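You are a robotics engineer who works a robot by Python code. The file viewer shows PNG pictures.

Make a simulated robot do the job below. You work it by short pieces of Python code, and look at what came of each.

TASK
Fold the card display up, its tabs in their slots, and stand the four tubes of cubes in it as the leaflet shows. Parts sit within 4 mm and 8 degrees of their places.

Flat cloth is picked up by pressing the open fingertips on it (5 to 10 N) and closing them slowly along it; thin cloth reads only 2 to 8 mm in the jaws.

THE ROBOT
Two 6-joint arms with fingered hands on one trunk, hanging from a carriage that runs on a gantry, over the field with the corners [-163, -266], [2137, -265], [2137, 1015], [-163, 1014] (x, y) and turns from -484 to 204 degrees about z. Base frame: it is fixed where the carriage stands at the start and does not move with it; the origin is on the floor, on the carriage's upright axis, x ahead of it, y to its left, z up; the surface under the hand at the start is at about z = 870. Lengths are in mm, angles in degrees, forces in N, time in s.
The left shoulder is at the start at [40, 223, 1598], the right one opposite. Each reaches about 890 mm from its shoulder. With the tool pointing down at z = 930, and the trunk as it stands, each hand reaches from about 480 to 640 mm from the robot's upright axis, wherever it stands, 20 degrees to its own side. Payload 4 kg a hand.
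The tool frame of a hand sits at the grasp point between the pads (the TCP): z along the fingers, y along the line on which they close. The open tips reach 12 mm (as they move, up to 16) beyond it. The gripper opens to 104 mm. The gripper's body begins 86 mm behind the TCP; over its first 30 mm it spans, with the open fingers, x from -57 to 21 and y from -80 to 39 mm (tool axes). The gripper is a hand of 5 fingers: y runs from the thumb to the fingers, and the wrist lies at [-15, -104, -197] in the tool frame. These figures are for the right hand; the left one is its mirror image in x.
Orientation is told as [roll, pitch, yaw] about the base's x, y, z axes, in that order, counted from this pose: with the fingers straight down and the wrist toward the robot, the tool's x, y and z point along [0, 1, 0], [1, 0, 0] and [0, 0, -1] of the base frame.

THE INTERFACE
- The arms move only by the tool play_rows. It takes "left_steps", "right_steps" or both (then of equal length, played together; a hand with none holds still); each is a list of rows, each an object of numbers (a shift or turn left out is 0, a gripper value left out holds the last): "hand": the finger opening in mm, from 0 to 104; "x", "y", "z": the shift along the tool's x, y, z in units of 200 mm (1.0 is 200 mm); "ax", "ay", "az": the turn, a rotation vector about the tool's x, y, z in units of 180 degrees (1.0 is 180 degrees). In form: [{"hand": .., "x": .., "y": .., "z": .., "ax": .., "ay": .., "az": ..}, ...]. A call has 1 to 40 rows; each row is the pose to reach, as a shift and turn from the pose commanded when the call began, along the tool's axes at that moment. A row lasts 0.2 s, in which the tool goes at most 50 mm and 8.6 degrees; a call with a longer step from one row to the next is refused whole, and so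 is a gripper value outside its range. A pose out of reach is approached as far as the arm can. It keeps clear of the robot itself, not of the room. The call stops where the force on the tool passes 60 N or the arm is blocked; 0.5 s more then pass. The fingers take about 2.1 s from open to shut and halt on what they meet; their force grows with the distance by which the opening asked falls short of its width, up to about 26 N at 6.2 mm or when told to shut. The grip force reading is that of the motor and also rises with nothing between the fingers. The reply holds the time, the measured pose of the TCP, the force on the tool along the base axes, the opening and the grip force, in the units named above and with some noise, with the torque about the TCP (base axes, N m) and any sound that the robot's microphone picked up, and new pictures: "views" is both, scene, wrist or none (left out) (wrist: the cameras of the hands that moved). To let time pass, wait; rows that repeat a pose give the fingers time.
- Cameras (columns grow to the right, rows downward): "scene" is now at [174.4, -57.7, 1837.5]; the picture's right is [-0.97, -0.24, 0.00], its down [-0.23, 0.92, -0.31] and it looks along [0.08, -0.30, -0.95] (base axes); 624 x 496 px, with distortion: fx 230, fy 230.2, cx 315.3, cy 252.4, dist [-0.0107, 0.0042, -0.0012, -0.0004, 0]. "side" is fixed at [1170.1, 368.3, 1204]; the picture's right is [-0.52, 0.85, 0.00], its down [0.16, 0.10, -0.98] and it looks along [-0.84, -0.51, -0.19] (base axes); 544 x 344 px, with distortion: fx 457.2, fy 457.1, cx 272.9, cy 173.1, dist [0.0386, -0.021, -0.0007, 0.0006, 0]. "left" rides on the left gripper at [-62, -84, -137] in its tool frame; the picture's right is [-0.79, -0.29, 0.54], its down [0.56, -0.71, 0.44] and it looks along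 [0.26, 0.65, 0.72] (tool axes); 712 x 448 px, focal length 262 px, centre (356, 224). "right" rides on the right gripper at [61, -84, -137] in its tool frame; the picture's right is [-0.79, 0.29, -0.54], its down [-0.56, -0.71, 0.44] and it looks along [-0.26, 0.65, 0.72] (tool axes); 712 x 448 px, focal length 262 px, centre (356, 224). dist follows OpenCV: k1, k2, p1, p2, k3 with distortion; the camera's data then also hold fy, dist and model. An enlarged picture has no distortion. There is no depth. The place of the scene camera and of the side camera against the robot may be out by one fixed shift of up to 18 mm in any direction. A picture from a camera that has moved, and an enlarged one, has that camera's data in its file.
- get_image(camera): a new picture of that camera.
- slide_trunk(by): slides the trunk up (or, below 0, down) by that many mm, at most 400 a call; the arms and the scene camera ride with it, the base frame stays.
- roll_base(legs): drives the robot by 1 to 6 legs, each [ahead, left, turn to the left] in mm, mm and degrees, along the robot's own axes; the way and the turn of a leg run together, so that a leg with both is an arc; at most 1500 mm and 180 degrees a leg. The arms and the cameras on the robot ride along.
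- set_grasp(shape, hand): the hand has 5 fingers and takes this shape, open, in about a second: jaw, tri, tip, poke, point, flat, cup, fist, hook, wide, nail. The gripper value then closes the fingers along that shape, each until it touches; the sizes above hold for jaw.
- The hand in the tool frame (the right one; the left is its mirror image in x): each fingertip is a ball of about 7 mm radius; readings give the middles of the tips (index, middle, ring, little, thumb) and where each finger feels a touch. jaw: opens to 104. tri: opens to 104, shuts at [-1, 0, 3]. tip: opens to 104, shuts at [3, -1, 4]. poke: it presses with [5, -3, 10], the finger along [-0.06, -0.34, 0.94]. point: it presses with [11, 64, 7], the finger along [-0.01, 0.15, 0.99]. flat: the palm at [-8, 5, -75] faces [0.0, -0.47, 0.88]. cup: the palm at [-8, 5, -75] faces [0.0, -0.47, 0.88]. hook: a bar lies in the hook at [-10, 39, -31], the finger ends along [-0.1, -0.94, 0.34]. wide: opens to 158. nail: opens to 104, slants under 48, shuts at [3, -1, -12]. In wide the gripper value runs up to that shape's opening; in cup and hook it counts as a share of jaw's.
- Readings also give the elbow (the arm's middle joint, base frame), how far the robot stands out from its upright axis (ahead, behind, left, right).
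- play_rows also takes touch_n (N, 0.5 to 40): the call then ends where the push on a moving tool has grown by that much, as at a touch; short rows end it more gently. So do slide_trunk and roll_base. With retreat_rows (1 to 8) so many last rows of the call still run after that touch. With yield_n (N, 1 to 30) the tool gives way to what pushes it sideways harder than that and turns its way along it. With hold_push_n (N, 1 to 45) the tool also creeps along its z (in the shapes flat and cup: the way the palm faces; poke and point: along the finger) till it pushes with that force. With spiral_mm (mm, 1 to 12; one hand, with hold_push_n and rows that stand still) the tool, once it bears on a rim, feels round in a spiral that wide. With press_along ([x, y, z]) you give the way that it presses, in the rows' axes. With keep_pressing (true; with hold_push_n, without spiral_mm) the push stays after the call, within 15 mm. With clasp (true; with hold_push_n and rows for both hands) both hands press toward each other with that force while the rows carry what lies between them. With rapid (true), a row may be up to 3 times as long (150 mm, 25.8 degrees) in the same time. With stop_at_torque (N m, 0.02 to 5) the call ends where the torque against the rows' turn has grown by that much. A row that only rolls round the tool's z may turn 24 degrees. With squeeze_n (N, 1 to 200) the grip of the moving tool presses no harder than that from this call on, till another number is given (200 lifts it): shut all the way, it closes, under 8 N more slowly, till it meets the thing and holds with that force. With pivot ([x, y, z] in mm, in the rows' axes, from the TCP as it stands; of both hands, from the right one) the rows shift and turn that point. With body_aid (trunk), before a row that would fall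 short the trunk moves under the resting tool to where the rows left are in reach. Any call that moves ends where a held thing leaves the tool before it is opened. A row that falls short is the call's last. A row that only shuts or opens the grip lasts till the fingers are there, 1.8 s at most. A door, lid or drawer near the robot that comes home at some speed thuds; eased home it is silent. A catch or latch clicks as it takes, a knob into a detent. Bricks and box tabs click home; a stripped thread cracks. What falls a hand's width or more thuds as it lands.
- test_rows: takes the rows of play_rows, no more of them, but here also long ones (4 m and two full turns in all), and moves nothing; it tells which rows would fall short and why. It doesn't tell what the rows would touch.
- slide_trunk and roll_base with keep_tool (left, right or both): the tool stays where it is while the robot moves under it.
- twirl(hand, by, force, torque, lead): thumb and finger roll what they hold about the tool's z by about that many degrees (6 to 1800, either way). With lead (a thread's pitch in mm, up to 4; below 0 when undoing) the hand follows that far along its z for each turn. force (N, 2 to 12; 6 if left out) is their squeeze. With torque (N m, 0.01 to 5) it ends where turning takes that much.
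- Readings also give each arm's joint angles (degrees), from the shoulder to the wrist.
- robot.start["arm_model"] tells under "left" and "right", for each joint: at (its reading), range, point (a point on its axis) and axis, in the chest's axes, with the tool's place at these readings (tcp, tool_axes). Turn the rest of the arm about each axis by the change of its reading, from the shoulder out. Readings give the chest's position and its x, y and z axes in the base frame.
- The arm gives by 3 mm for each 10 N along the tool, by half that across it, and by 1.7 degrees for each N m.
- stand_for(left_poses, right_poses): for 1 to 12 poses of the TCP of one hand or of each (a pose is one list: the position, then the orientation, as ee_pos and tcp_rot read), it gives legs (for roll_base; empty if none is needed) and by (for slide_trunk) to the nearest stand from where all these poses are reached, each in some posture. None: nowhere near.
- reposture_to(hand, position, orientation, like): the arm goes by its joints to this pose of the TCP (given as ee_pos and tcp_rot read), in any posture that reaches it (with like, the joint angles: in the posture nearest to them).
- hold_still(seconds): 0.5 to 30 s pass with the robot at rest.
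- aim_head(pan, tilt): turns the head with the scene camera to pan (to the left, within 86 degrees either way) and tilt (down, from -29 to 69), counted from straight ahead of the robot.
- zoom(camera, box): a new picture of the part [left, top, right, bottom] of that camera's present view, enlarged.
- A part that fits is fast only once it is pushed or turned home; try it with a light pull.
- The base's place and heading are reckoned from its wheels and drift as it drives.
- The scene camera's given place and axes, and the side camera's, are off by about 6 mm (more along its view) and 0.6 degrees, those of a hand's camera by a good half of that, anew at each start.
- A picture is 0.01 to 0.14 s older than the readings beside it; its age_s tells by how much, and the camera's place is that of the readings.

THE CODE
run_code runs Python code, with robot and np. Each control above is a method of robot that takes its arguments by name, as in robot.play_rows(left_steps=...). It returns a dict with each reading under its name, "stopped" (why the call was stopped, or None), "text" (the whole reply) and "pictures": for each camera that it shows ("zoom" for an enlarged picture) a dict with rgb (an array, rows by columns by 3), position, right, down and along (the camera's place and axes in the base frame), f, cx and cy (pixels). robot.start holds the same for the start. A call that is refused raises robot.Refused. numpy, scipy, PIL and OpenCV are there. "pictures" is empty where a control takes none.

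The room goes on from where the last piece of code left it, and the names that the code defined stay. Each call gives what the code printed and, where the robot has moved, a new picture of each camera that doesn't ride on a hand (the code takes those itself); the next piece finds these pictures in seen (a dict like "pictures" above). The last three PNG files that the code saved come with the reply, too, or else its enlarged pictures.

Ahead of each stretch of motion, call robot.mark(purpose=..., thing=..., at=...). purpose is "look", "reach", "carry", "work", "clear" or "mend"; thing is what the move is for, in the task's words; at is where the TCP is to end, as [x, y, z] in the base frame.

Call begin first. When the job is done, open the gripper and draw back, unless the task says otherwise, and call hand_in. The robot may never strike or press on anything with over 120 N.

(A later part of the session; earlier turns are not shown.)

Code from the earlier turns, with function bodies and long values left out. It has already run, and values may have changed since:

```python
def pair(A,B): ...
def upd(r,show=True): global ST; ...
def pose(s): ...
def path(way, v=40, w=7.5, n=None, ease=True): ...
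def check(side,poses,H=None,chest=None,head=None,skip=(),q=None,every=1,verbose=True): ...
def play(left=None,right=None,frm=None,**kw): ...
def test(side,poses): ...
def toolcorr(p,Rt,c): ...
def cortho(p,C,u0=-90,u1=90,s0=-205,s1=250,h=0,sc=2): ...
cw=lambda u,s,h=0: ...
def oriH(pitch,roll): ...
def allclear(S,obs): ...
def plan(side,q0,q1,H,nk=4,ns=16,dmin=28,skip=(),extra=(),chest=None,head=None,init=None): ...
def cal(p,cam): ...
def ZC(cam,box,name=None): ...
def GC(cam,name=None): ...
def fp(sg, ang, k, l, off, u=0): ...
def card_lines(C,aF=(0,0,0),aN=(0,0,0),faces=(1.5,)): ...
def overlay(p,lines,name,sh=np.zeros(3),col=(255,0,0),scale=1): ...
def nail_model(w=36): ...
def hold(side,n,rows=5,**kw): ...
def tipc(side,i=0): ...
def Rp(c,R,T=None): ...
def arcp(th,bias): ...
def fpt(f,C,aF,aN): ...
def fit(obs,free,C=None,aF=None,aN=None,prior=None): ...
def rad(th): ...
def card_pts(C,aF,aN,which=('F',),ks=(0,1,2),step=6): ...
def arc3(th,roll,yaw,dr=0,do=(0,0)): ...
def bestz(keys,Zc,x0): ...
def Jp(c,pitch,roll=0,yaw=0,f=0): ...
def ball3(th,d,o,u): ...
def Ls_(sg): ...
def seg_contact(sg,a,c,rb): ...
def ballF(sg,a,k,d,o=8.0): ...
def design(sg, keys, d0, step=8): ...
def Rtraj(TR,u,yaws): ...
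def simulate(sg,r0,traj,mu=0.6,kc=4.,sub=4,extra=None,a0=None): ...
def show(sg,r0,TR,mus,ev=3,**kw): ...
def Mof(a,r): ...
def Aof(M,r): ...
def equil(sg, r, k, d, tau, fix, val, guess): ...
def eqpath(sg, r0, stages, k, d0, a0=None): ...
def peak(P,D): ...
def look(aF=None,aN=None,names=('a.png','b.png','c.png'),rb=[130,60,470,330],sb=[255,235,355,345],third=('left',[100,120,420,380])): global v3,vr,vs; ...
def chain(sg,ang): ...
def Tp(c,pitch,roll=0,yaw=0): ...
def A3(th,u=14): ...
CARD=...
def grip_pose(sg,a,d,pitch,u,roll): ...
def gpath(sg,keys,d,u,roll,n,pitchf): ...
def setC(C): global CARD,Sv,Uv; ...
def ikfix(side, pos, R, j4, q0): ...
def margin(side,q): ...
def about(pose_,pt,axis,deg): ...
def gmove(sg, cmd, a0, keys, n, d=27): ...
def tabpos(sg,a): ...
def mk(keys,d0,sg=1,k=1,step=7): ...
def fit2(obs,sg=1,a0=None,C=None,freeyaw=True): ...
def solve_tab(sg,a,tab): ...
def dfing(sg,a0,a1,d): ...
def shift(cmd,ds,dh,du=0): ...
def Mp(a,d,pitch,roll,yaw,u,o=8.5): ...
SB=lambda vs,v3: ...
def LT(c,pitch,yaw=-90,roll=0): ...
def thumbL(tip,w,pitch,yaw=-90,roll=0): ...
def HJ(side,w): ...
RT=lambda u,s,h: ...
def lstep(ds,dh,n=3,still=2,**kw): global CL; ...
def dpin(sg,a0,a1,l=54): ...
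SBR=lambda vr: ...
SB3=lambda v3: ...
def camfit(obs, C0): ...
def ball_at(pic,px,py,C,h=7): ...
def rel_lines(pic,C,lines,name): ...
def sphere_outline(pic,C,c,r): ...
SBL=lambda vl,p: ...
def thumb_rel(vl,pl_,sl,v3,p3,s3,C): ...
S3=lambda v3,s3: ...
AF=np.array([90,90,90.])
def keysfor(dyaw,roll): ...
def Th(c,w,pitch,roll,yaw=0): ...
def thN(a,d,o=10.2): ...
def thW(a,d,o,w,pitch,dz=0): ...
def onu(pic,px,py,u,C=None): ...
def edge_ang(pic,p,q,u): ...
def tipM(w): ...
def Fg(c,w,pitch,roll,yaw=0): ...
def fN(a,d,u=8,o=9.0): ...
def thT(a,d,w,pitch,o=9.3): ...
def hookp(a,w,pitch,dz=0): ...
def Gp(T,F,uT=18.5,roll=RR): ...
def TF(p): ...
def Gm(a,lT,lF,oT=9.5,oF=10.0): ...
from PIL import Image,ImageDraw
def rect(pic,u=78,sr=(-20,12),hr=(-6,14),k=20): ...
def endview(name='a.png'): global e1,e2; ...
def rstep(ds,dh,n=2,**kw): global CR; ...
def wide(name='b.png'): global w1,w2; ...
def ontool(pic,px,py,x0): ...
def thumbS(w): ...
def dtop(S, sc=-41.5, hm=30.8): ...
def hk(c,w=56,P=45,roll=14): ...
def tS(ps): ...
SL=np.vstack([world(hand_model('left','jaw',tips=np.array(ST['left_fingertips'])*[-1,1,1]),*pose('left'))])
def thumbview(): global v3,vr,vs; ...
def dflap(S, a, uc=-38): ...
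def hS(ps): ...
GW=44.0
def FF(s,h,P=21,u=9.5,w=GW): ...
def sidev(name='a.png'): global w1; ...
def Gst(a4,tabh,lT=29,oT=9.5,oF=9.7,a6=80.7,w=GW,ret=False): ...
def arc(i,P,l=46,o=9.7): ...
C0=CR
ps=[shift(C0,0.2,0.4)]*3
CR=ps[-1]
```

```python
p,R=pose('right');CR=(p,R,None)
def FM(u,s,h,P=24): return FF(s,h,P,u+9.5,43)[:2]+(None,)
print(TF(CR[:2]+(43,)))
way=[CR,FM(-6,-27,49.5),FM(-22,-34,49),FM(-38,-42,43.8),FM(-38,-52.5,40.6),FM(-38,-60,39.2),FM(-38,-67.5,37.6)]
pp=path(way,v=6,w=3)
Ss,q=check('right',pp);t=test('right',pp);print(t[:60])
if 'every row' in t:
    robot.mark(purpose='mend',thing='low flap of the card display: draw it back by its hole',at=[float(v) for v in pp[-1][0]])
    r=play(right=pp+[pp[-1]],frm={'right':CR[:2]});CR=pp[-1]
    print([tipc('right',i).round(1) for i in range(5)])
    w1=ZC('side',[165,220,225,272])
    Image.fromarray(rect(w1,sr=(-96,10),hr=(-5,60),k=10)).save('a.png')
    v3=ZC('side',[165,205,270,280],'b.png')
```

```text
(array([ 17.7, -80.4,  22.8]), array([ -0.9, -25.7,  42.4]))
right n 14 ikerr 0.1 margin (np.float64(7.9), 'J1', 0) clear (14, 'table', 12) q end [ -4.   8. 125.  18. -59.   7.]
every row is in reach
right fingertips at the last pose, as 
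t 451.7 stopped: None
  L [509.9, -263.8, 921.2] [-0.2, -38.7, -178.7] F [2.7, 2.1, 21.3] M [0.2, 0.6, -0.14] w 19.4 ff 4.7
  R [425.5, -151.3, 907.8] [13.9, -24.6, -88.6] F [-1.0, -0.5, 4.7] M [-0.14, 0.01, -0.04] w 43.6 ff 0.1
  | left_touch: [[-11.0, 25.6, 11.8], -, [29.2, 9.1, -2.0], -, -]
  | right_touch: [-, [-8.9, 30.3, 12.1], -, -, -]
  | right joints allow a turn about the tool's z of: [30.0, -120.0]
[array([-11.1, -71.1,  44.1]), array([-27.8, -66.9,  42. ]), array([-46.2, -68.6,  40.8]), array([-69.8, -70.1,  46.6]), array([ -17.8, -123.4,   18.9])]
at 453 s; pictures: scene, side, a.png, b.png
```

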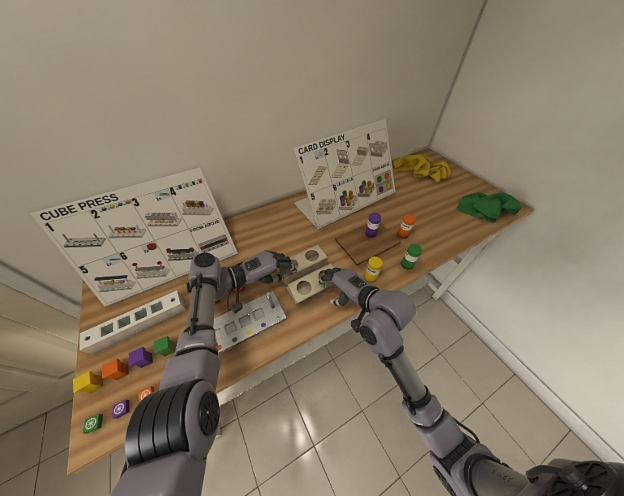

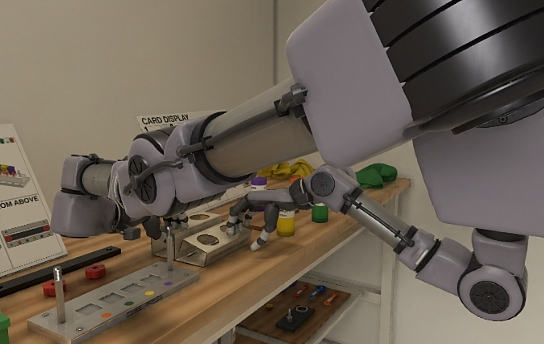

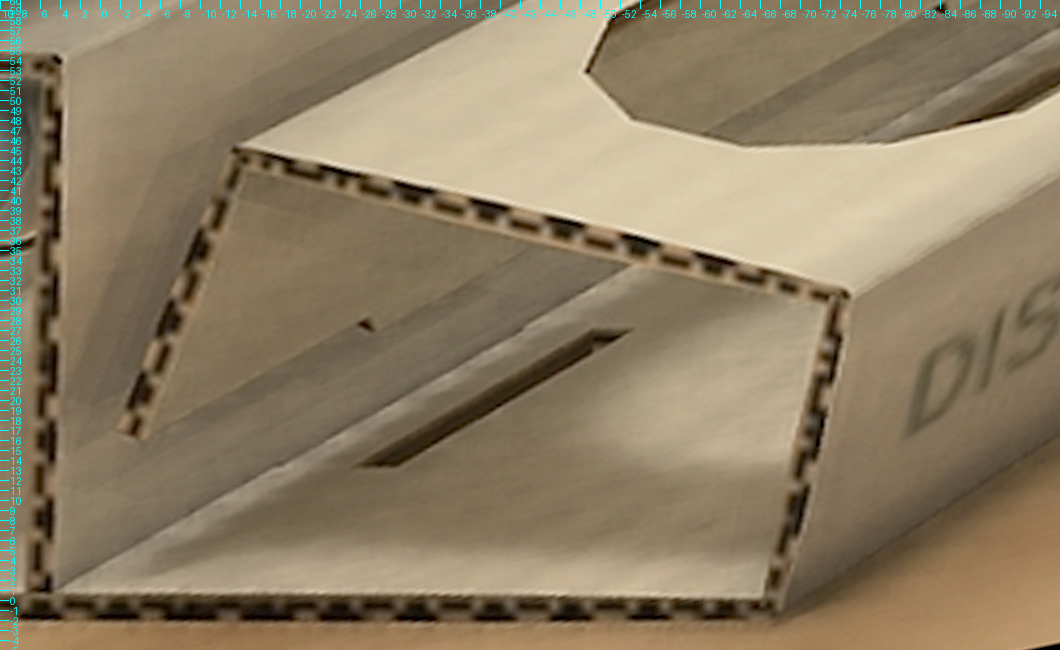

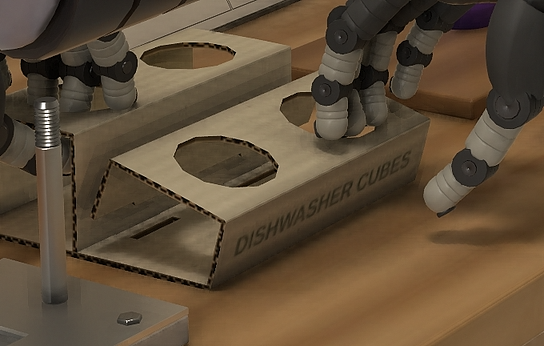

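```python
way=[CR[:2]+(43,),hk((-24,-108,42),50,35),hk((-32,-78,55),56,43),hk((-33,-57,47)),hk((-33,-47,34)),hk((-33,-48,27)),hk((-33,-55,29)),hk((-33,-66,38)),hk((-28,-82,49)),hk((-8,-108,52),50,43)]
pp=path(way,v=10,w=3.5)
for a in pp: print([x.round() for x in TF(a)],dflap(tS(a),[78,60,82]).round(),dflap(tS(a),[78,68,82]).round(),dflap(hS(a),[78,60,82]).round(),'|',dflap(tS(a),[60,62,82]).round(),dflap(hS(a),[60,62,82]).round())
Ss,q=check('right',pp);t=test('right',pp);print(t[:60]);print(min(pair(S,SL) for S in Ss))
```

```text
[array([ -20., -122.,   22.]), array([-38., -67.,  44.])] [37. 37. 99. 95.] [37. 37. 99. 96.] [ 9. -1. 21. 32.] | [27. 27. 99. 80.] [17. -7. -6. 12.]
[array([ -21., -119.,   29.]), array([-39., -64.,  55.])] [33. 33. 99. 89.] [33. 34. 99. 91.] [20.  7. 14. 28.] | [24. 24. 99. 73.] [26. 25. -7.  8.]
[array([ -22., -115.,   36.]), array([-41., -60.,  66.])] [29. 29. 99. 82.] [29. 30. 99. 85.] [31. 31.  9. 21.] | [21. 21. 88. 66.] [23. 23. -6.  2.]
[array([ -24., -110.,   42.]), array([-42., -54.,  76.])] [26. 26. 99. 75.] [26. 26. 99. 78.] [27. 27. 10. 16.] | [19. 19. 85. 58.] [21. 20. -7. -5.]
[array([ -26., -103.,   47.]), array([-45., -48.,  84.])] [22. 22. 99. 67.] [22. 22. 99. 70.] [24. 23. 12. 14.] | [18. 16. 78. 50.] [20. 17.  0. -1.]
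[array([-29., -96.,  52.]), array([-47., -41.,  92.])] [20. 19. 99. 58.] [20. 19. 99. 62.] [21. 20. 14. 15.] | [19. 12. 71. 41.] [20. 14. 11.  8.]
[array([-31., -87.,  55.]), array([-49., -32.,  98.])] [19. 16. 99. 49.] [19. 17. 99. 53.] [20. 17. 18. 18.] | [20. 11. 61. 32.] [21. 12. 21. 17.]
[array([-32., -78.,  55.]), array([-51., -23., 101.])] [17. 11. 99. 40.] [17. 12. 99. 44.] [18. 12. 22. 22.] | [21.  9. 42. 24.] [22. 11. 19. 24.]
[array([-33., -68.,  52.]), array([-51., -14.,  99.])] [15.  7. 99. 32.] [15.  8. 99. 35.] [16.  8. 24. 23.] | [22. 11.  9. 21.] [ 23. 123.  10.  21.]
[array([-33., -59.,  48.]), array([-52.,  -6.,  95.])] [14.  6. 99. 27.] [14.  7. 99. 28.] [17.  8. 26. 25.] | [21. 12. 11. 21.] [ 25. 113.  10.  17.]
[array([-33., -52.,  41.]), array([-52.,   1.,  89.])] [11.  4. 99. 27.] [11.  4. 99. 25.] [16.  8. 27. 25.] | [18. 11. 14. 23.] [24. 19.  8. 16.]
[array([-33., -49.,  33.]), array([-52.,   5.,  80.])] [ 5. -3. 99. 32.] [ 5. -3. 99. 29.] [11.  4. 24. 20.] | [13.  6. 18. 27.] [19. 10.  9. 19.]
[array([-33., -54.,  28.]), array([-52.,  -1.,  76.])] [-1. -8. 99. 38.] [-1. -8. 99. 36.] [ 5. -3. 17. 14.] | [ 6. -1. 26. 33.] [13.  6. 24. 14.]
[array([-33., -62.,  33.]), array([-52.,  -9.,  80.])] [-0. -8. 99. 40.] [-0. -7. 99. 38.] [ 4. -4. 14. 12.] | [ 7. -1. 35. 35.] [12.  4. 26. 12.]
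[array([-33., -69.,  40.]), array([-51., -16.,  87.])] [ 3. -5. 99. 40.] [ 3. -5. 99. 41.] [ 4. -4. 14. 13.] | [10.  2. 42. 33.] [12.  5. 25. 14.]
[array([-31., -76.,  46.]), array([-50., -23.,  93.])] [ 8.  2. 99. 42.] [ 8.  3. 99. 44.] [ 9.  3. 15. 15.] | [13.  3. 50. 31.] [13.  4. 23. 17.]
[array([-28., -84.,  49.]), array([-46., -31.,  97.])] [12. 10. 99. 48.] [12. 11. 99. 51.] [14. 11. 17. 17.] | [14.  4. 61. 33.] [15.  5. 20. 17.]
[array([-23., -92.,  50.]), array([-42., -40.,  96.])] [17. 16. 99. 55.] [17. 16. 99. 59.] [18. 17. 18. 18.] | [16.  8. 72. 39.] [17. 10. 14. 12.]
[array([-17., -99.,  51.]), array([-36., -48.,  95.])] [22. 21. 99. 62.] [22. 21. 99. 66.] [23. 23. 21. 22.] | [20. 15. 83. 44.] [21. 16.  9.  8.]
[array([ -11., -106.,   52.]), array([-30., -56.,  94.])] [28. 27. 99. 69.] [28. 27. 99. 73.] [29. 29. 25. 27.] | [24. 21. 90. 50.] [26. 23.  7.  7.]
[array([  -8., -110.,   52.]), array([-27., -59.,  94.])] [30. 30. 99. 72.] [30. 30. 99. 75.] [32. 31. 27. 29.] | [26. 24. 93. 53.] [28. 25.  8.  8.]
right n 21 ikerr 0.2 margin (np.float64(15.6), 'J1', 20) clear (18, 'table', 0) q end [ -9.   6. 127.  19. -38.  -1.]
every row is in reach
right fingertips at the last pose, as 
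55.63338520233066
at 455 s; pictures: scene, side
```

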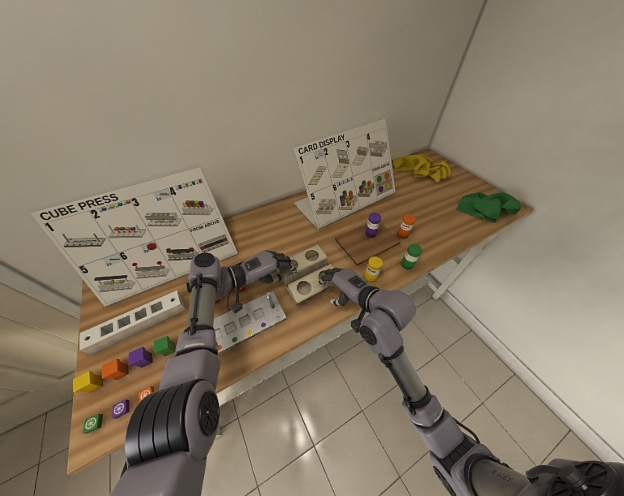

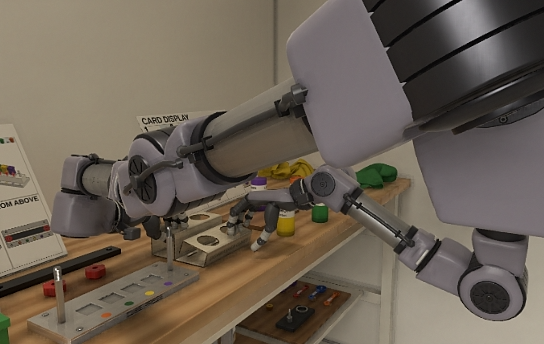

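```python
way=[CR[:2]+(43,),hk((-24,-108,42),50,35),hk((-32,-78,55),56,43),hk((-33,-53,48)),hk((-33,-39,35)),hk((-33,-36,27)),hk((-33,-44,24)),hk((-33,-51,26)),hk((-33,-57,31)),hk((-33,-67,39.5)),hk((-28,-82,49)),hk((-8,-108,53),50,42)]
pp=path(way,v=10,w=3.5)
pp=[a[:2]+(56 if i<len(pp)-2 else GW,) for i,a in enumerate(pp)]
for a in pp[7:18]: print([x.round() for x in TF(a)],dflap(tS(a),[78,60,82]).round(),dflap(tS(a),[78,68,82]).round(),dflap(hS(a),[78,60,82]).round())
t=test('right',pp);print(t[:60])
if 'every row' in t:
    robot.mark(purpose='mend',thing='low flap of the card display: draw the outer wall back',at=[float(v) for v in pp[-1][0]])
    r=play(right=pp,frm={'right':CR[:2]});CR=pp[-1]
    w1=ZC('side',[160,200,230,272])
    Image.fromarray(rect(w1,sr=(-110,16),hr=(-6,90),k=7)).save('a.png')
    v3=ZC('side',[165,205,270,280],'b.png')
    print([tipc('right',i).round(1) for i in range(5)])
```

```text
[array([-32., -77.,  55.]), array([-51., -23., 101.])] [17. 11. 99. 40.] [17. 12. 99. 43.] [18. 12. 23. 22.]
[array([-33., -67.,  53.]), array([-51., -13., 100.])] [16.  7. 99. 31.] [16.  8. 99. 34.] [17.  8. 25. 24.]
[array([-33., -58.,  50.]), array([-51.,  -4.,  97.])] [17.  8. 70. 25.] [17.  9. 99. 26.] [19.  9. 29. 26.]
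[array([-33., -49.,  45.]), array([-52.,   4.,  92.])] [16.  8. 55. 22.] [16.  9. 10. 21.] [20. 11. 32. 23.]
[array([-33., -42.,  38.]), array([-52.,  11.,  85.])] [13.  5. 16. 23.] [13.  5. 12. 21.] [19. 12. 32. 23.]
[array([-33., -38.,  29.]), array([-52.,  15.,  77.])] [ 9.  1. 39. 27.] [ 9.  1. 18. 23.] [15.  7. 29. 25.]
[array([-33., -44.,  24.]), array([-52.,   9.,  72.])] [ 1. -6. 99. 35.] [ 1. -6. 99. 31.] [ 7. -0. 22. 17.]
[array([-33., -53.,  27.]), array([-52.,  -0.,  74.])] [-3. -8. 99. 39.] [-3. -8. 99. 36.] [ 3. -4. 17. 13.]
[array([-33., -61.,  33.]), array([-52.,  -8.,  81.])] [ 0. -7. 99. 39.] [ 0. -7. 99. 38.] [ 4. -3. 15. 13.]
[array([-33., -68.,  40.]), array([-52., -15.,  87.])] [ 3. -5. 99. 39.] [ 3. -4. 99. 40.] [ 4. -4. 14. 13.]
[array([-31., -76.,  45.]), array([-50., -22.,  93.])] [ 7.  1. 99. 42.] [ 7.  3. 99. 44.] [ 8.  3. 15. 14.]
every row is in reach
right fingertips at the last pose, as 
t 463.0 stopped: None
  L [509.9, -264.6, 921.5] [-0.1, -38.8, -178.6] F [1.9, -0.2, 22.6] M [0.22, 0.66, -0.15] w 19.3 ff 5.3
  R [438.5, -161.0, 948.8] [14.1, -42.2, -88.8] F [0.3, -0.5, 0.3] M [0.0, -0.01, 0.02] w 44.0 ff 0.0
  | left_touch: [[-11.1, 26.6, 11.4], -, [27.8, 9.1, -2.2], -, -]
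  | right joints allow a turn about the tool's z of: [20.0, -130.0]
[array([  2.2, -65.2,  93.4]), array([-15.9, -61.9,  90.6]), array([-33.5, -61.8,  90.2]), array([-57.1, -65. ,  95.2]), array([  -5.4, -107.3,   53.5])]
at 464 s; pictures: scene, side, a.png, b.png
```

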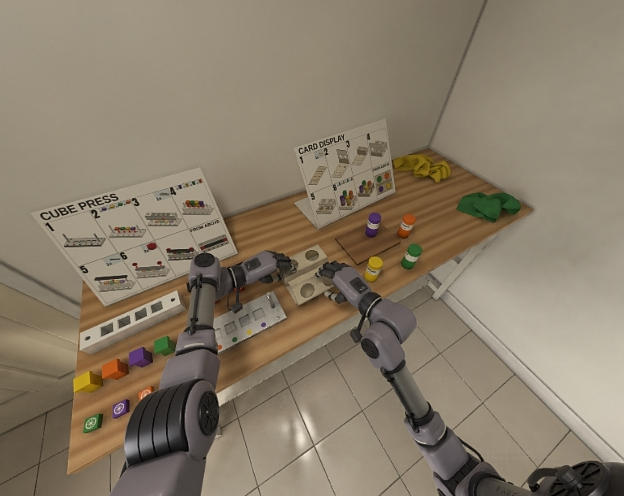

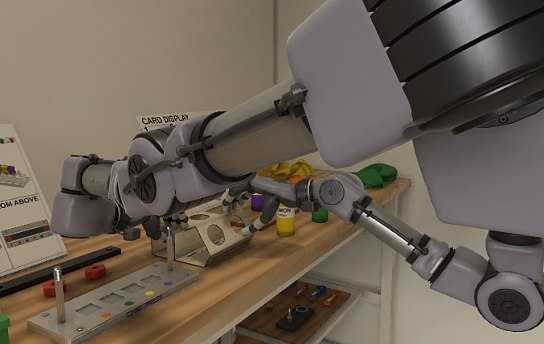

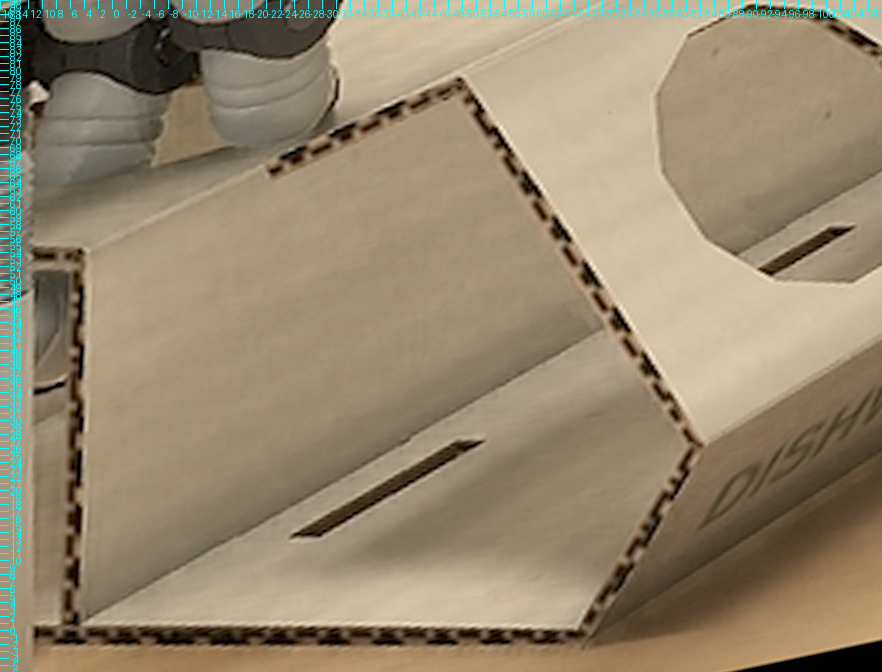

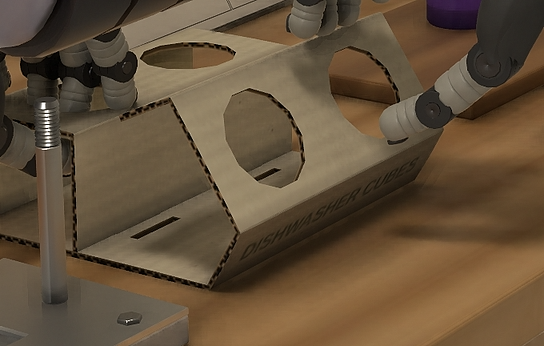

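```python
AN=np.array([59.5,63.5,81.5])
vs=ZC('scene',[265,240,345,320]);overlay(vs,card_lines(CARD,AF,AN),'a.png');Image.fromarray(vs['rgb']).save('b.png')
v3=ZC('side',[150,205,260,280]);overlay(v3,card_lines(CARD,AF,AN),'c.png')
```

```text
at 467 s; pictures: a.png, b.png, c.png
```

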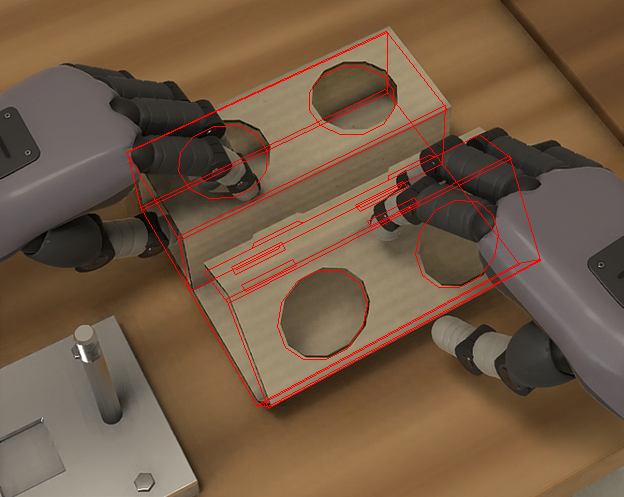

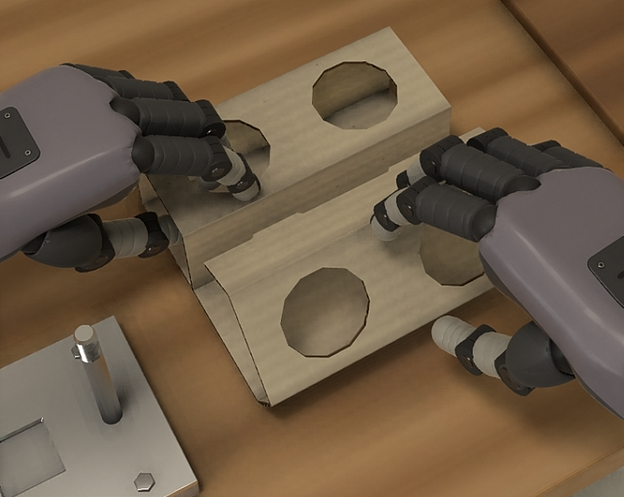

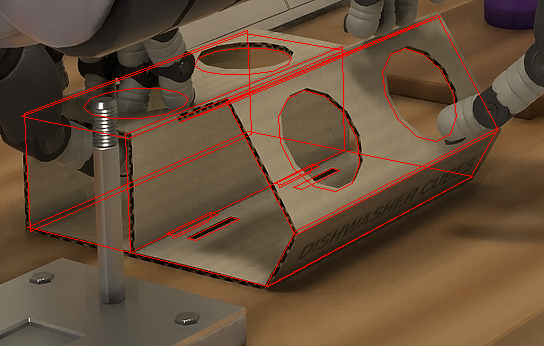

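```python
setC([CARD[0]-1.8,CARD[1]-1.6,CARD[2]])
def arc(i,P,l=46,o=9.7,u=9.5): 
    i=np.radians(i);return FF(-84.2+l*np.cos(i)-o*np.sin(i),26.1+l*np.sin(i)+o*np.cos(i),P,u)
g=Gst(67.5,1.7,30,a6=81.5);g=shift(g,2.8,0)
way=[CR[:2]+(GW,),FF(-70,85,38,-3),arc(57,35,47,11,6),arc(42,31),arc(28,28),arc(17,27,47),Gst(61,5,30.5,10,a6=81.5),g]
pp=[a[:2]+(None,) for a in path(way,v=7,w=3)]
for a in pp: print([x.round(1) for x in TF(a[:2]+(GW,))])
t=test('right',pp);print(t[:60])
if 'every row' in t:
    robot.mark(purpose='work',thing='low flap of the card display: fold it up',at=[float(v) for v in pp[-1][0]])
    r=play(right=pp+[pp[-1]],frm={'right':CR[:2]});CR=pp[-1]
    print([tipc('right',i).round(1) for i in range(5)])
    sidev();endview('b.png')
```

```text
[array([  -3.7, -111.9,   55.3]), array([-22.3, -64.8,  91.1])]
[array([   1. , -117.1,   54.3]), array([-17.6, -69.1,  88.9])]
[array([   6.3, -120.3,   51.9]), array([-12.2, -71.2,  85. ])]
[array([  10.8, -120.3,   47.4]), array([ -7.7, -70.6,  79.4])]
[array([  14.5, -119.9,   42.2]), array([ -4.1, -69.5,  73.1])]
[array([  17.5, -116.7,   39.1]), array([ -1. , -65.1,  68.1])]
[array([  18.8, -111.2,   37.5]), array([  0.3, -58.6,  64.6])]
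[array([  18.9, -106.3,   34.5]), array([  0.3, -52.8,  59.5])]
[array([  18.9, -101.8,   30.5]), array([  0.3, -47.6,  54.2])]
[array([ 18.9, -97.6,  25.6]), array([  0.3, -43.1,  48.7])]
[array([ 18.5, -92.9,  20.6]), array([ -0.1, -38.7,  44.4])]
[array([ 18.5, -88.5,  22.1]), array([ -0.1, -33.3,  43.3])]
[array([ 18.5, -87.4,  22.9]), array([ -0.1, -31.7,  42.9])]
every row is in reach
right fingertips at the last pose, as 
t 472.7 stopped: None
  L [509.6, -264.5, 921.5] [-0.2, -38.7, -178.6] F [1.9, -0.7, 21.9] M [0.23, 0.63, -0.07] w 19.3 ff 4.6
  R [463.4, -187.5, 909.6] [14.0, -24.0, -89.1] F [1.4, 1.8, -0.1] M [-0.06, 0.02, 0.02] w 46.5 ff 9.4
  | left_touch: [[-10.9, 26.3, 12.2], -, [29.0, 9.1, -1.7], -, -]
  | right_touch: [-, -, [-32.0, 30.0, 9.0], -, [-0.2, -26.5, 2.3]]
  | right joints allow a turn about the tool's z of: [10.0, -120.0]
[array([ 28.1, -35.2,  46.4]), array([ 10. , -33.1,  42.6]), array([ -8.3, -31.3,  41.5]), array([-31.2, -35.2,  48.5]), array([ 20.5, -89.7,  21.2])]
at 474 s; pictures: scene, side, a.png, b.png
```

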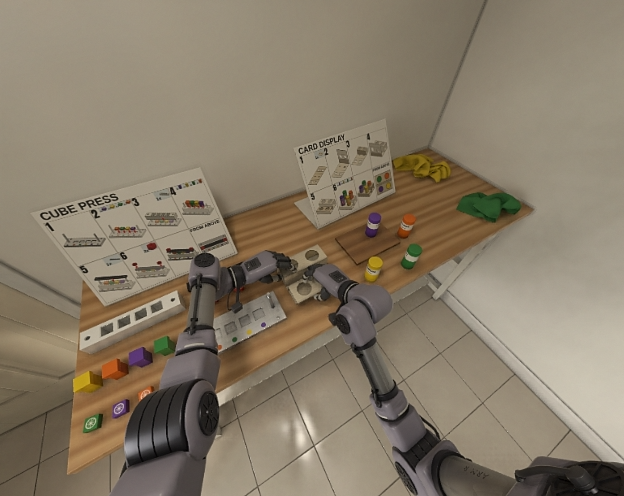

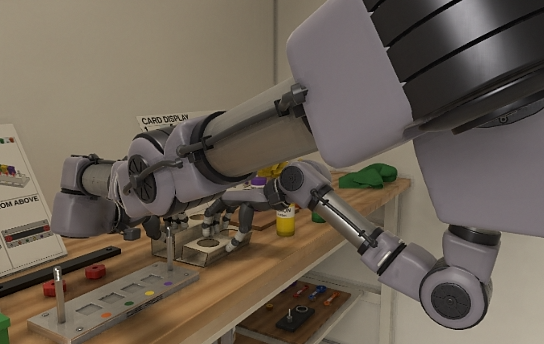

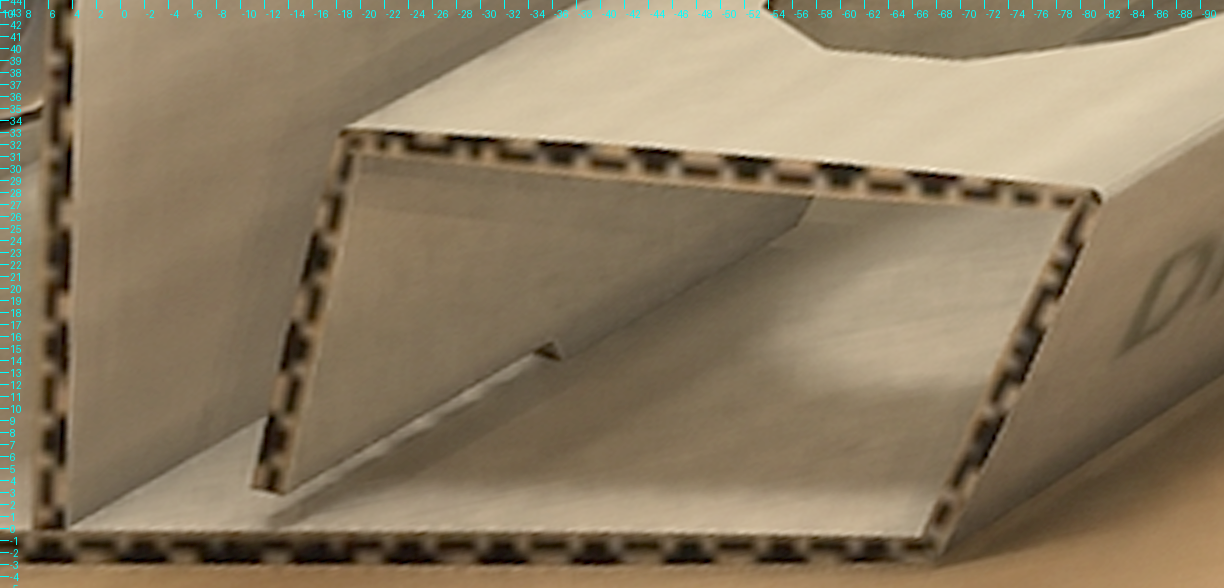

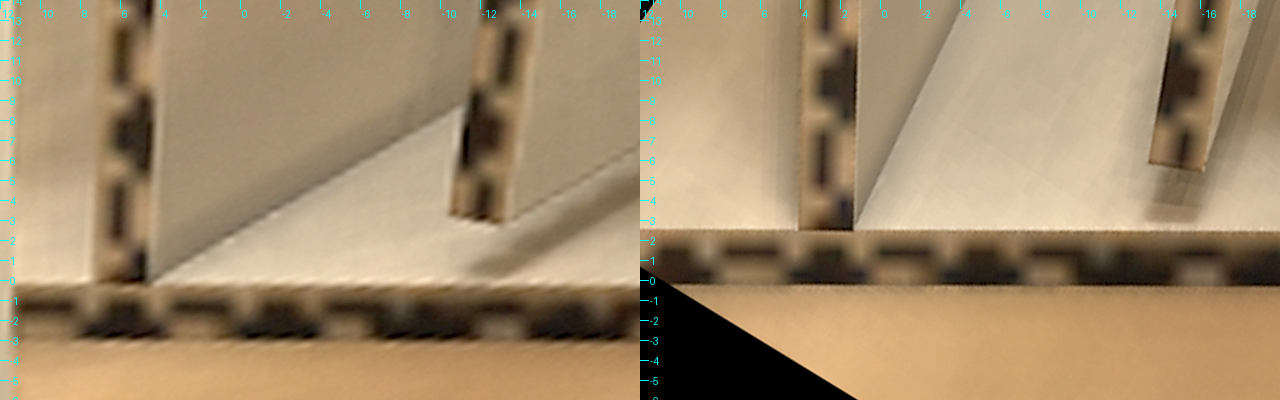

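```python
r=upd(robot.hold_still(seconds=0.5))
print([tipc('right',i).round(1) for i in range(5)])
sidev()
```

```text
t 476.8 stopped: None
  L [509.5, -264.6, 921.6] [-0.2, -38.7, -178.6] F [3.5, 0.4, 22.7] M [0.2, 0.64, -0.1] w 19.3 ff 5.1
  R [463.0, -187.5, 910.1] [14.1, -24.1, -89.0] F [1.2, 0.8, 1.6] M [-0.08, 0.03, -0.01] w 41.1 ff 1.0
  | left_mean force: [2.41, 0.06, 21.91]
  | left_touch: [[-10.3, 26.5, 12.1], -, [28.3, 8.3, -2.0], -, -]
  | right_mean force: [-0.53, 1.23, 1.31]
  | right_touch: [-, -, [-31.9, 27.4, 7.7], -, [0.5, -23.7, 4.2]]
[array([ 28.1, -35.4,  47.1]), array([ 10.6, -34.5,  42.2]), array([ -8.3, -35.2,  42. ]), array([-30.8, -40.5,  46.6]), array([ 19.9, -87.7,  22.5])]
at 477 s; pictures: scene, side, a.png
```

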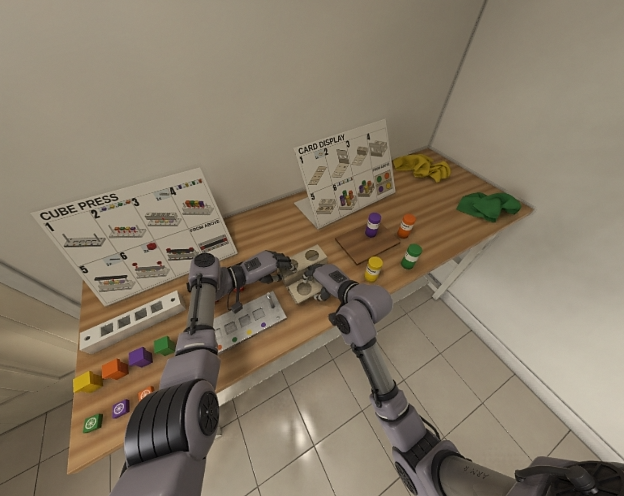

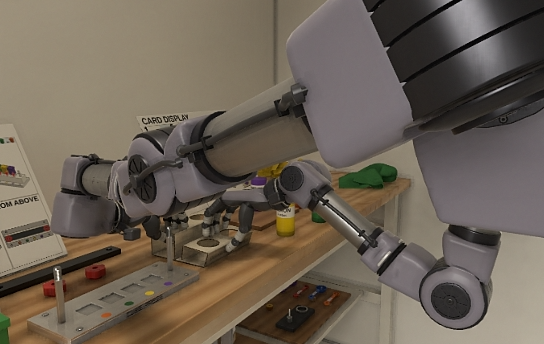

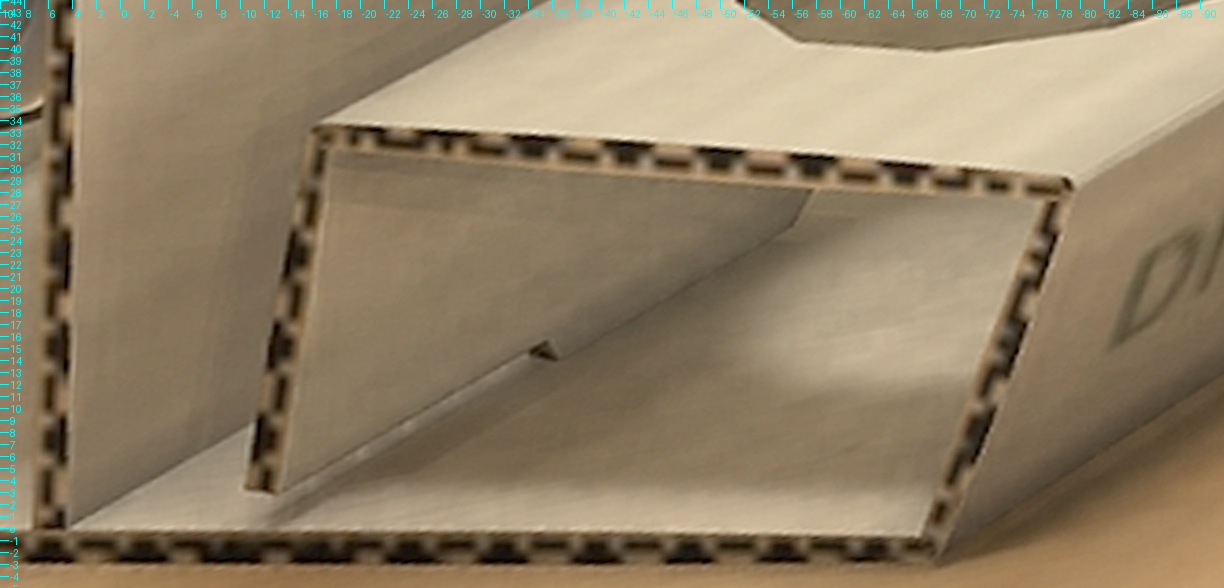

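```python
r=upd(robot.hold_still(seconds=0.5))
print([tipc('right',i).round(1) for i in range(5)])
sidev();endview('b.png')
```

```text
t 479.8 stopped: None
  L [509.5, -264.6, 921.6] [-0.2, -38.7, -178.6] F [2.5, -1.3, 22.1] M [0.2, 0.62, -0.07] w 19.3 ff 5.2
  R [463.0, -187.5, 910.1] [14.1, -24.1, -89.0] F [-0.5, 1.5, 1.8] M [-0.05, 0.05, -0.03] w 41.1 ff 0.6
  | left_mean force: [2.43, -0.29, 21.87]
  | left_touch: [[-10.8, 25.8, 11.6], -, [29.3, 9.0, -1.8], -, -]
  | right_mean force: [-0.79, 1.23, 1.73]
  | right_touch: [-, -, [-31.8, 28.0, 7.9], -, [0.2, -23.0, 3.8]]
[array([ 28.1, -35.4,  47.1]), array([ 10.6, -34.5,  42.2]), array([ -8.3, -35.2,  42. ]), array([-30.8, -40.5,  46.6]), array([ 19.9, -87.7,  22.5])]
at 481 s; pictures: scene, side, a.png, b.png
```

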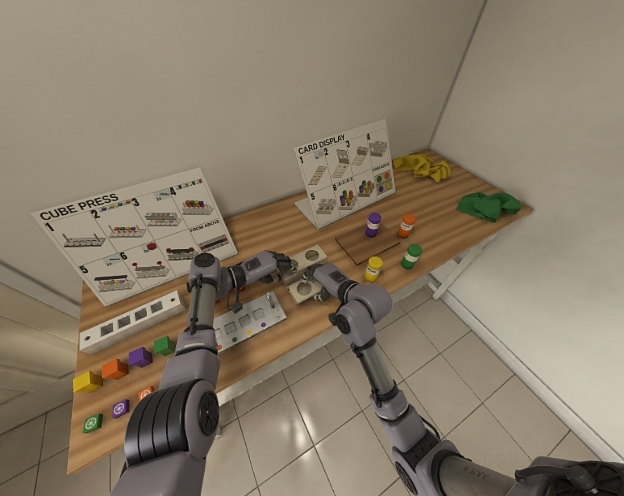

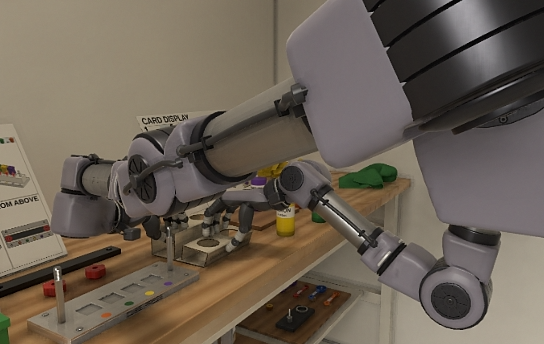

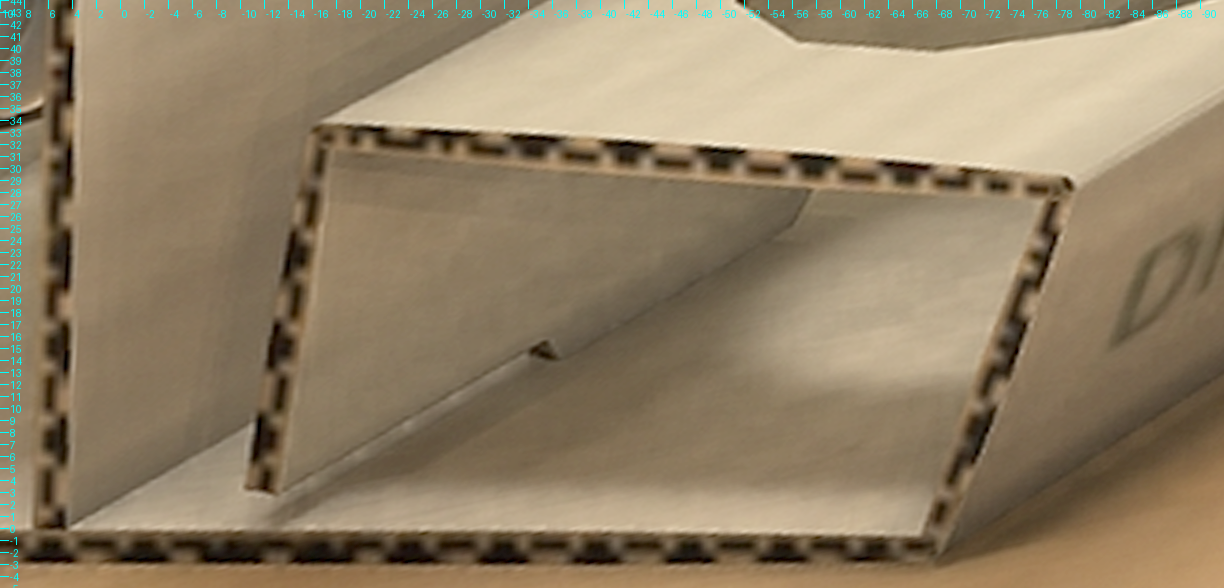

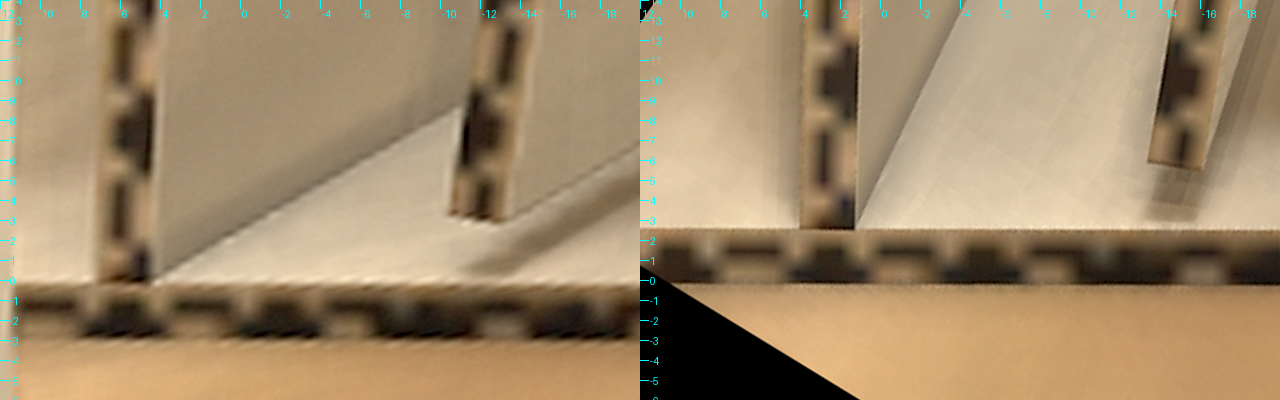

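```python
robot.mark(purpose='work',thing='low flap of the card display, tab into its slot',at=[float(v) for v in shift(CR,9,-3)[0]])
r=rstep(4.0,-3.0,4)
sidev();endview('b.png')
```

```text
t 482.8 stopped: None
  L [509.5, -264.6, 921.5] [-0.2, -38.7, -178.6] F [2.9, 0.2, 22.4] M [0.22, 0.65, -0.08] w 19.3 ff 4.7
  R [462.8, -190.8, 910.2] [13.8, -24.2, -89.0] F [0.2, 4.9, 7.8] M [-0.08, 0.2, -0.03] w 42.0 ff 0.2
  | left_touch: [[-11.3, 25.2, 11.2], -, [28.6, 10.0, -1.8], -, -]
  | right_touch: [-, -, [-31.8, 24.8, 6.3], -, [0.4, -25.6, 3.2]]
  | right joints allow a turn about the tool's z of: [10.0, -120.0]
[array([ 10.3, -31.2,  42.4]), array([ -7.9, -32.7,  41.9]), array([ 19.9, -85.2,  21.5])] [ 461.6 -192.5  907.3] None
at 484 s; pictures: scene, side, a.png, b.png
```

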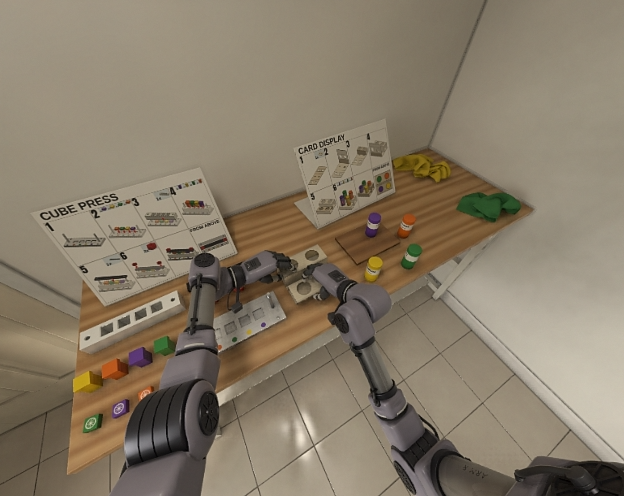

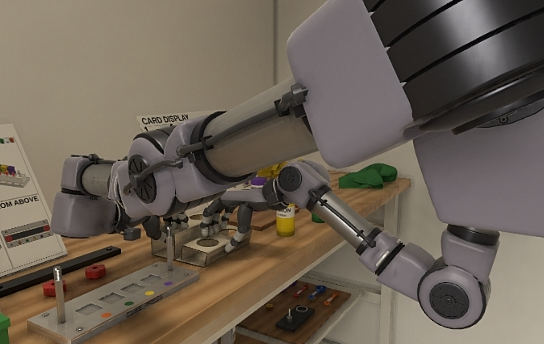

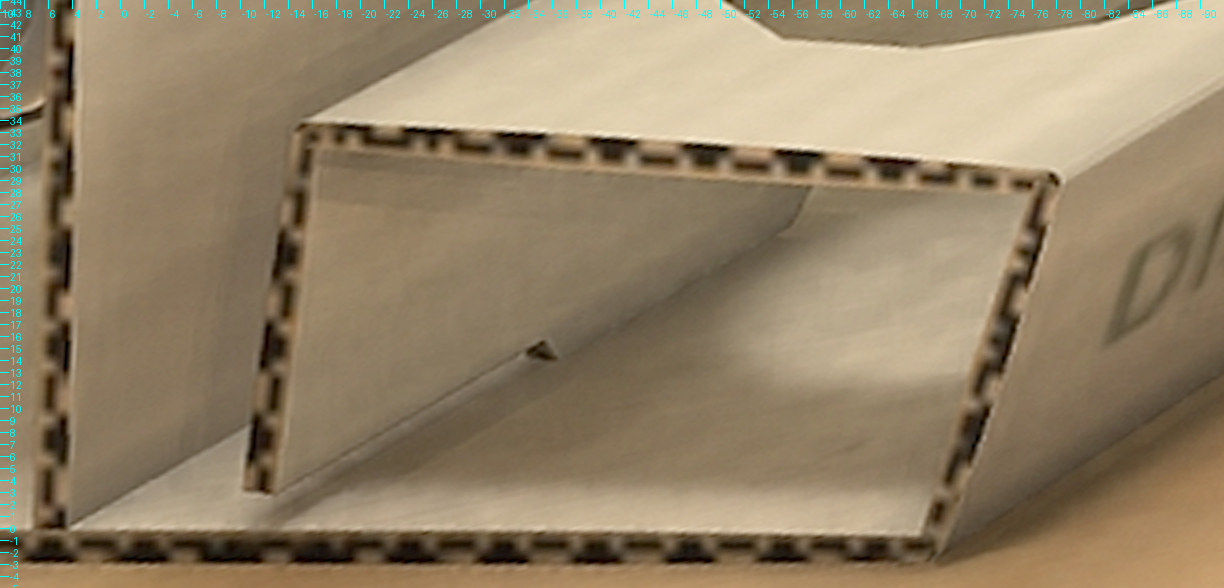

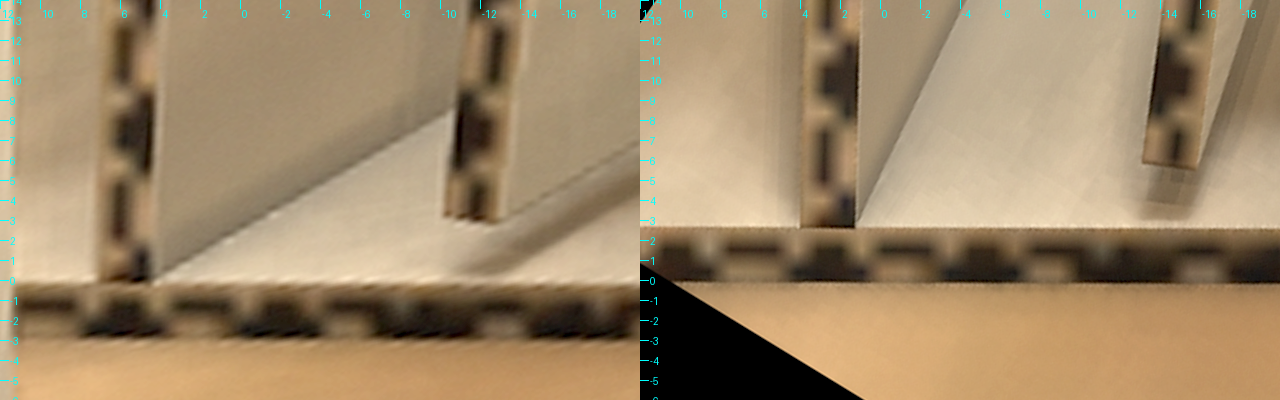

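```python
r=rstep(3.2,0.8,4)
sidev()
```

```text
t 487.3 stopped: None
  L [509.4, -264.6, 921.6] [-0.2, -38.8, -178.5] F [3.1, -0.4, 22.8] M [0.24, 0.61, -0.08] w 19.3 ff 4.8
  R [463.5, -193.6, 909.8] [13.8, -24.2, -89.0] F [0.4, 5.0, 7.9] M [-0.08, 0.18, -0.07] w 42.2 ff 0.4
  | left_touch: [[-10.9, 25.8, 11.9], -, [29.1, 9.5, -2.6], -, -]
  | right_touch: [-, -, [-31.6, 25.0, 7.0], -, [0.2, -26.0, 5.2]]
  | right joints allow a turn about the tool's z of: [10.0, -120.0]
[array([ 10.9, -28.4,  42. ]), array([ -7.2, -29.8,  41.5]), array([ 20.3, -84.2,  21.3])] [ 461.7 -195.7  908.1] None
at 488 s; pictures: scene, side, a.png
```

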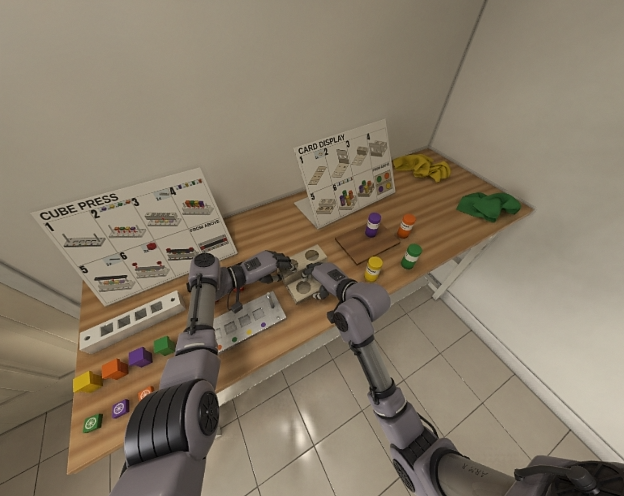

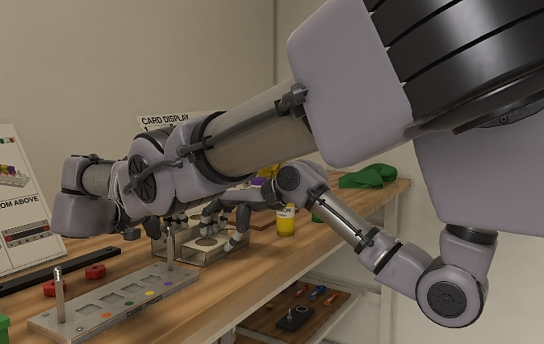

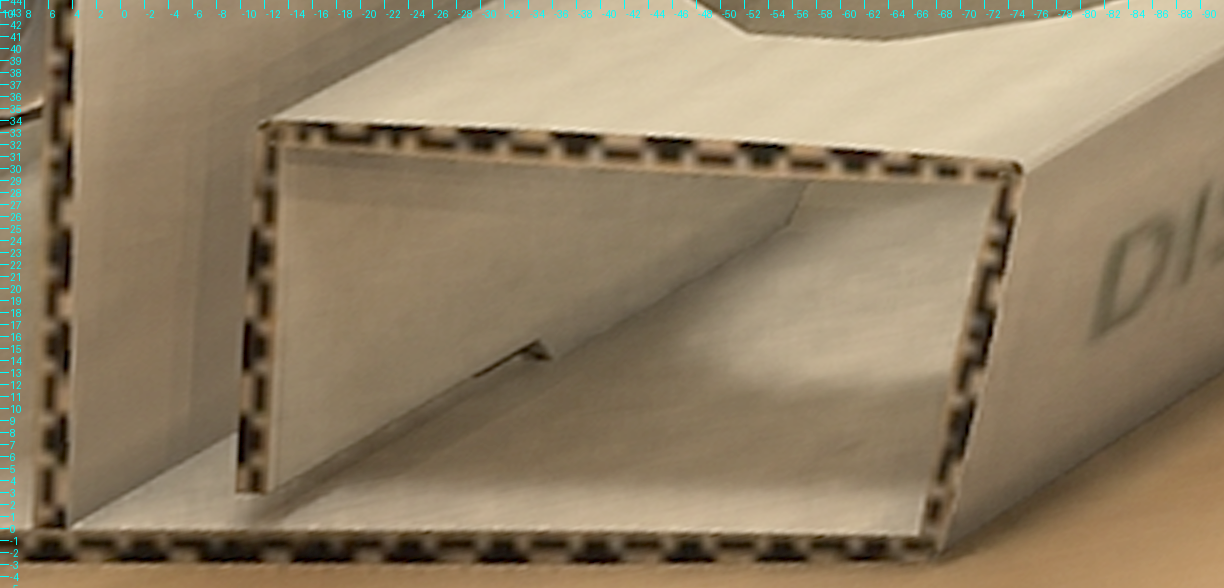

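```python
r=rstep(0.8,2.2,3)
sidev()
```

```text
t 490.6 stopped: None
  L [509.4, -264.7, 921.5] [-0.2, -38.8, -178.5] F [1.6, -0.3, 22.1] M [0.23, 0.6, -0.05] w 19.3 ff 5.3
  R [461.8, -194.4, 910.4] [13.9, -24.0, -89.1] F [0.5, 4.9, 3.6] M [-0.04, 0.07, -0.01] w 42.2 ff 0.3
  | left_touch: [[-10.6, 26.2, 11.3], -, [29.3, 9.4, -2.0], -, -]
  | right_touch: [-, -, [-31.2, 25.6, 8.3], -, [-0.7, -26.3, 5.9]]
  | right joints allow a turn about the tool's z of: [10.0, -120.0]
[array([  9.1, -27.6,  42.5]), array([ -9. , -29.1,  41.9]), array([ 18.6, -83.5,  22. ])] [ 461.7 -196.5  910.3] None
at 491 s; pictures: scene, side, a.png
```

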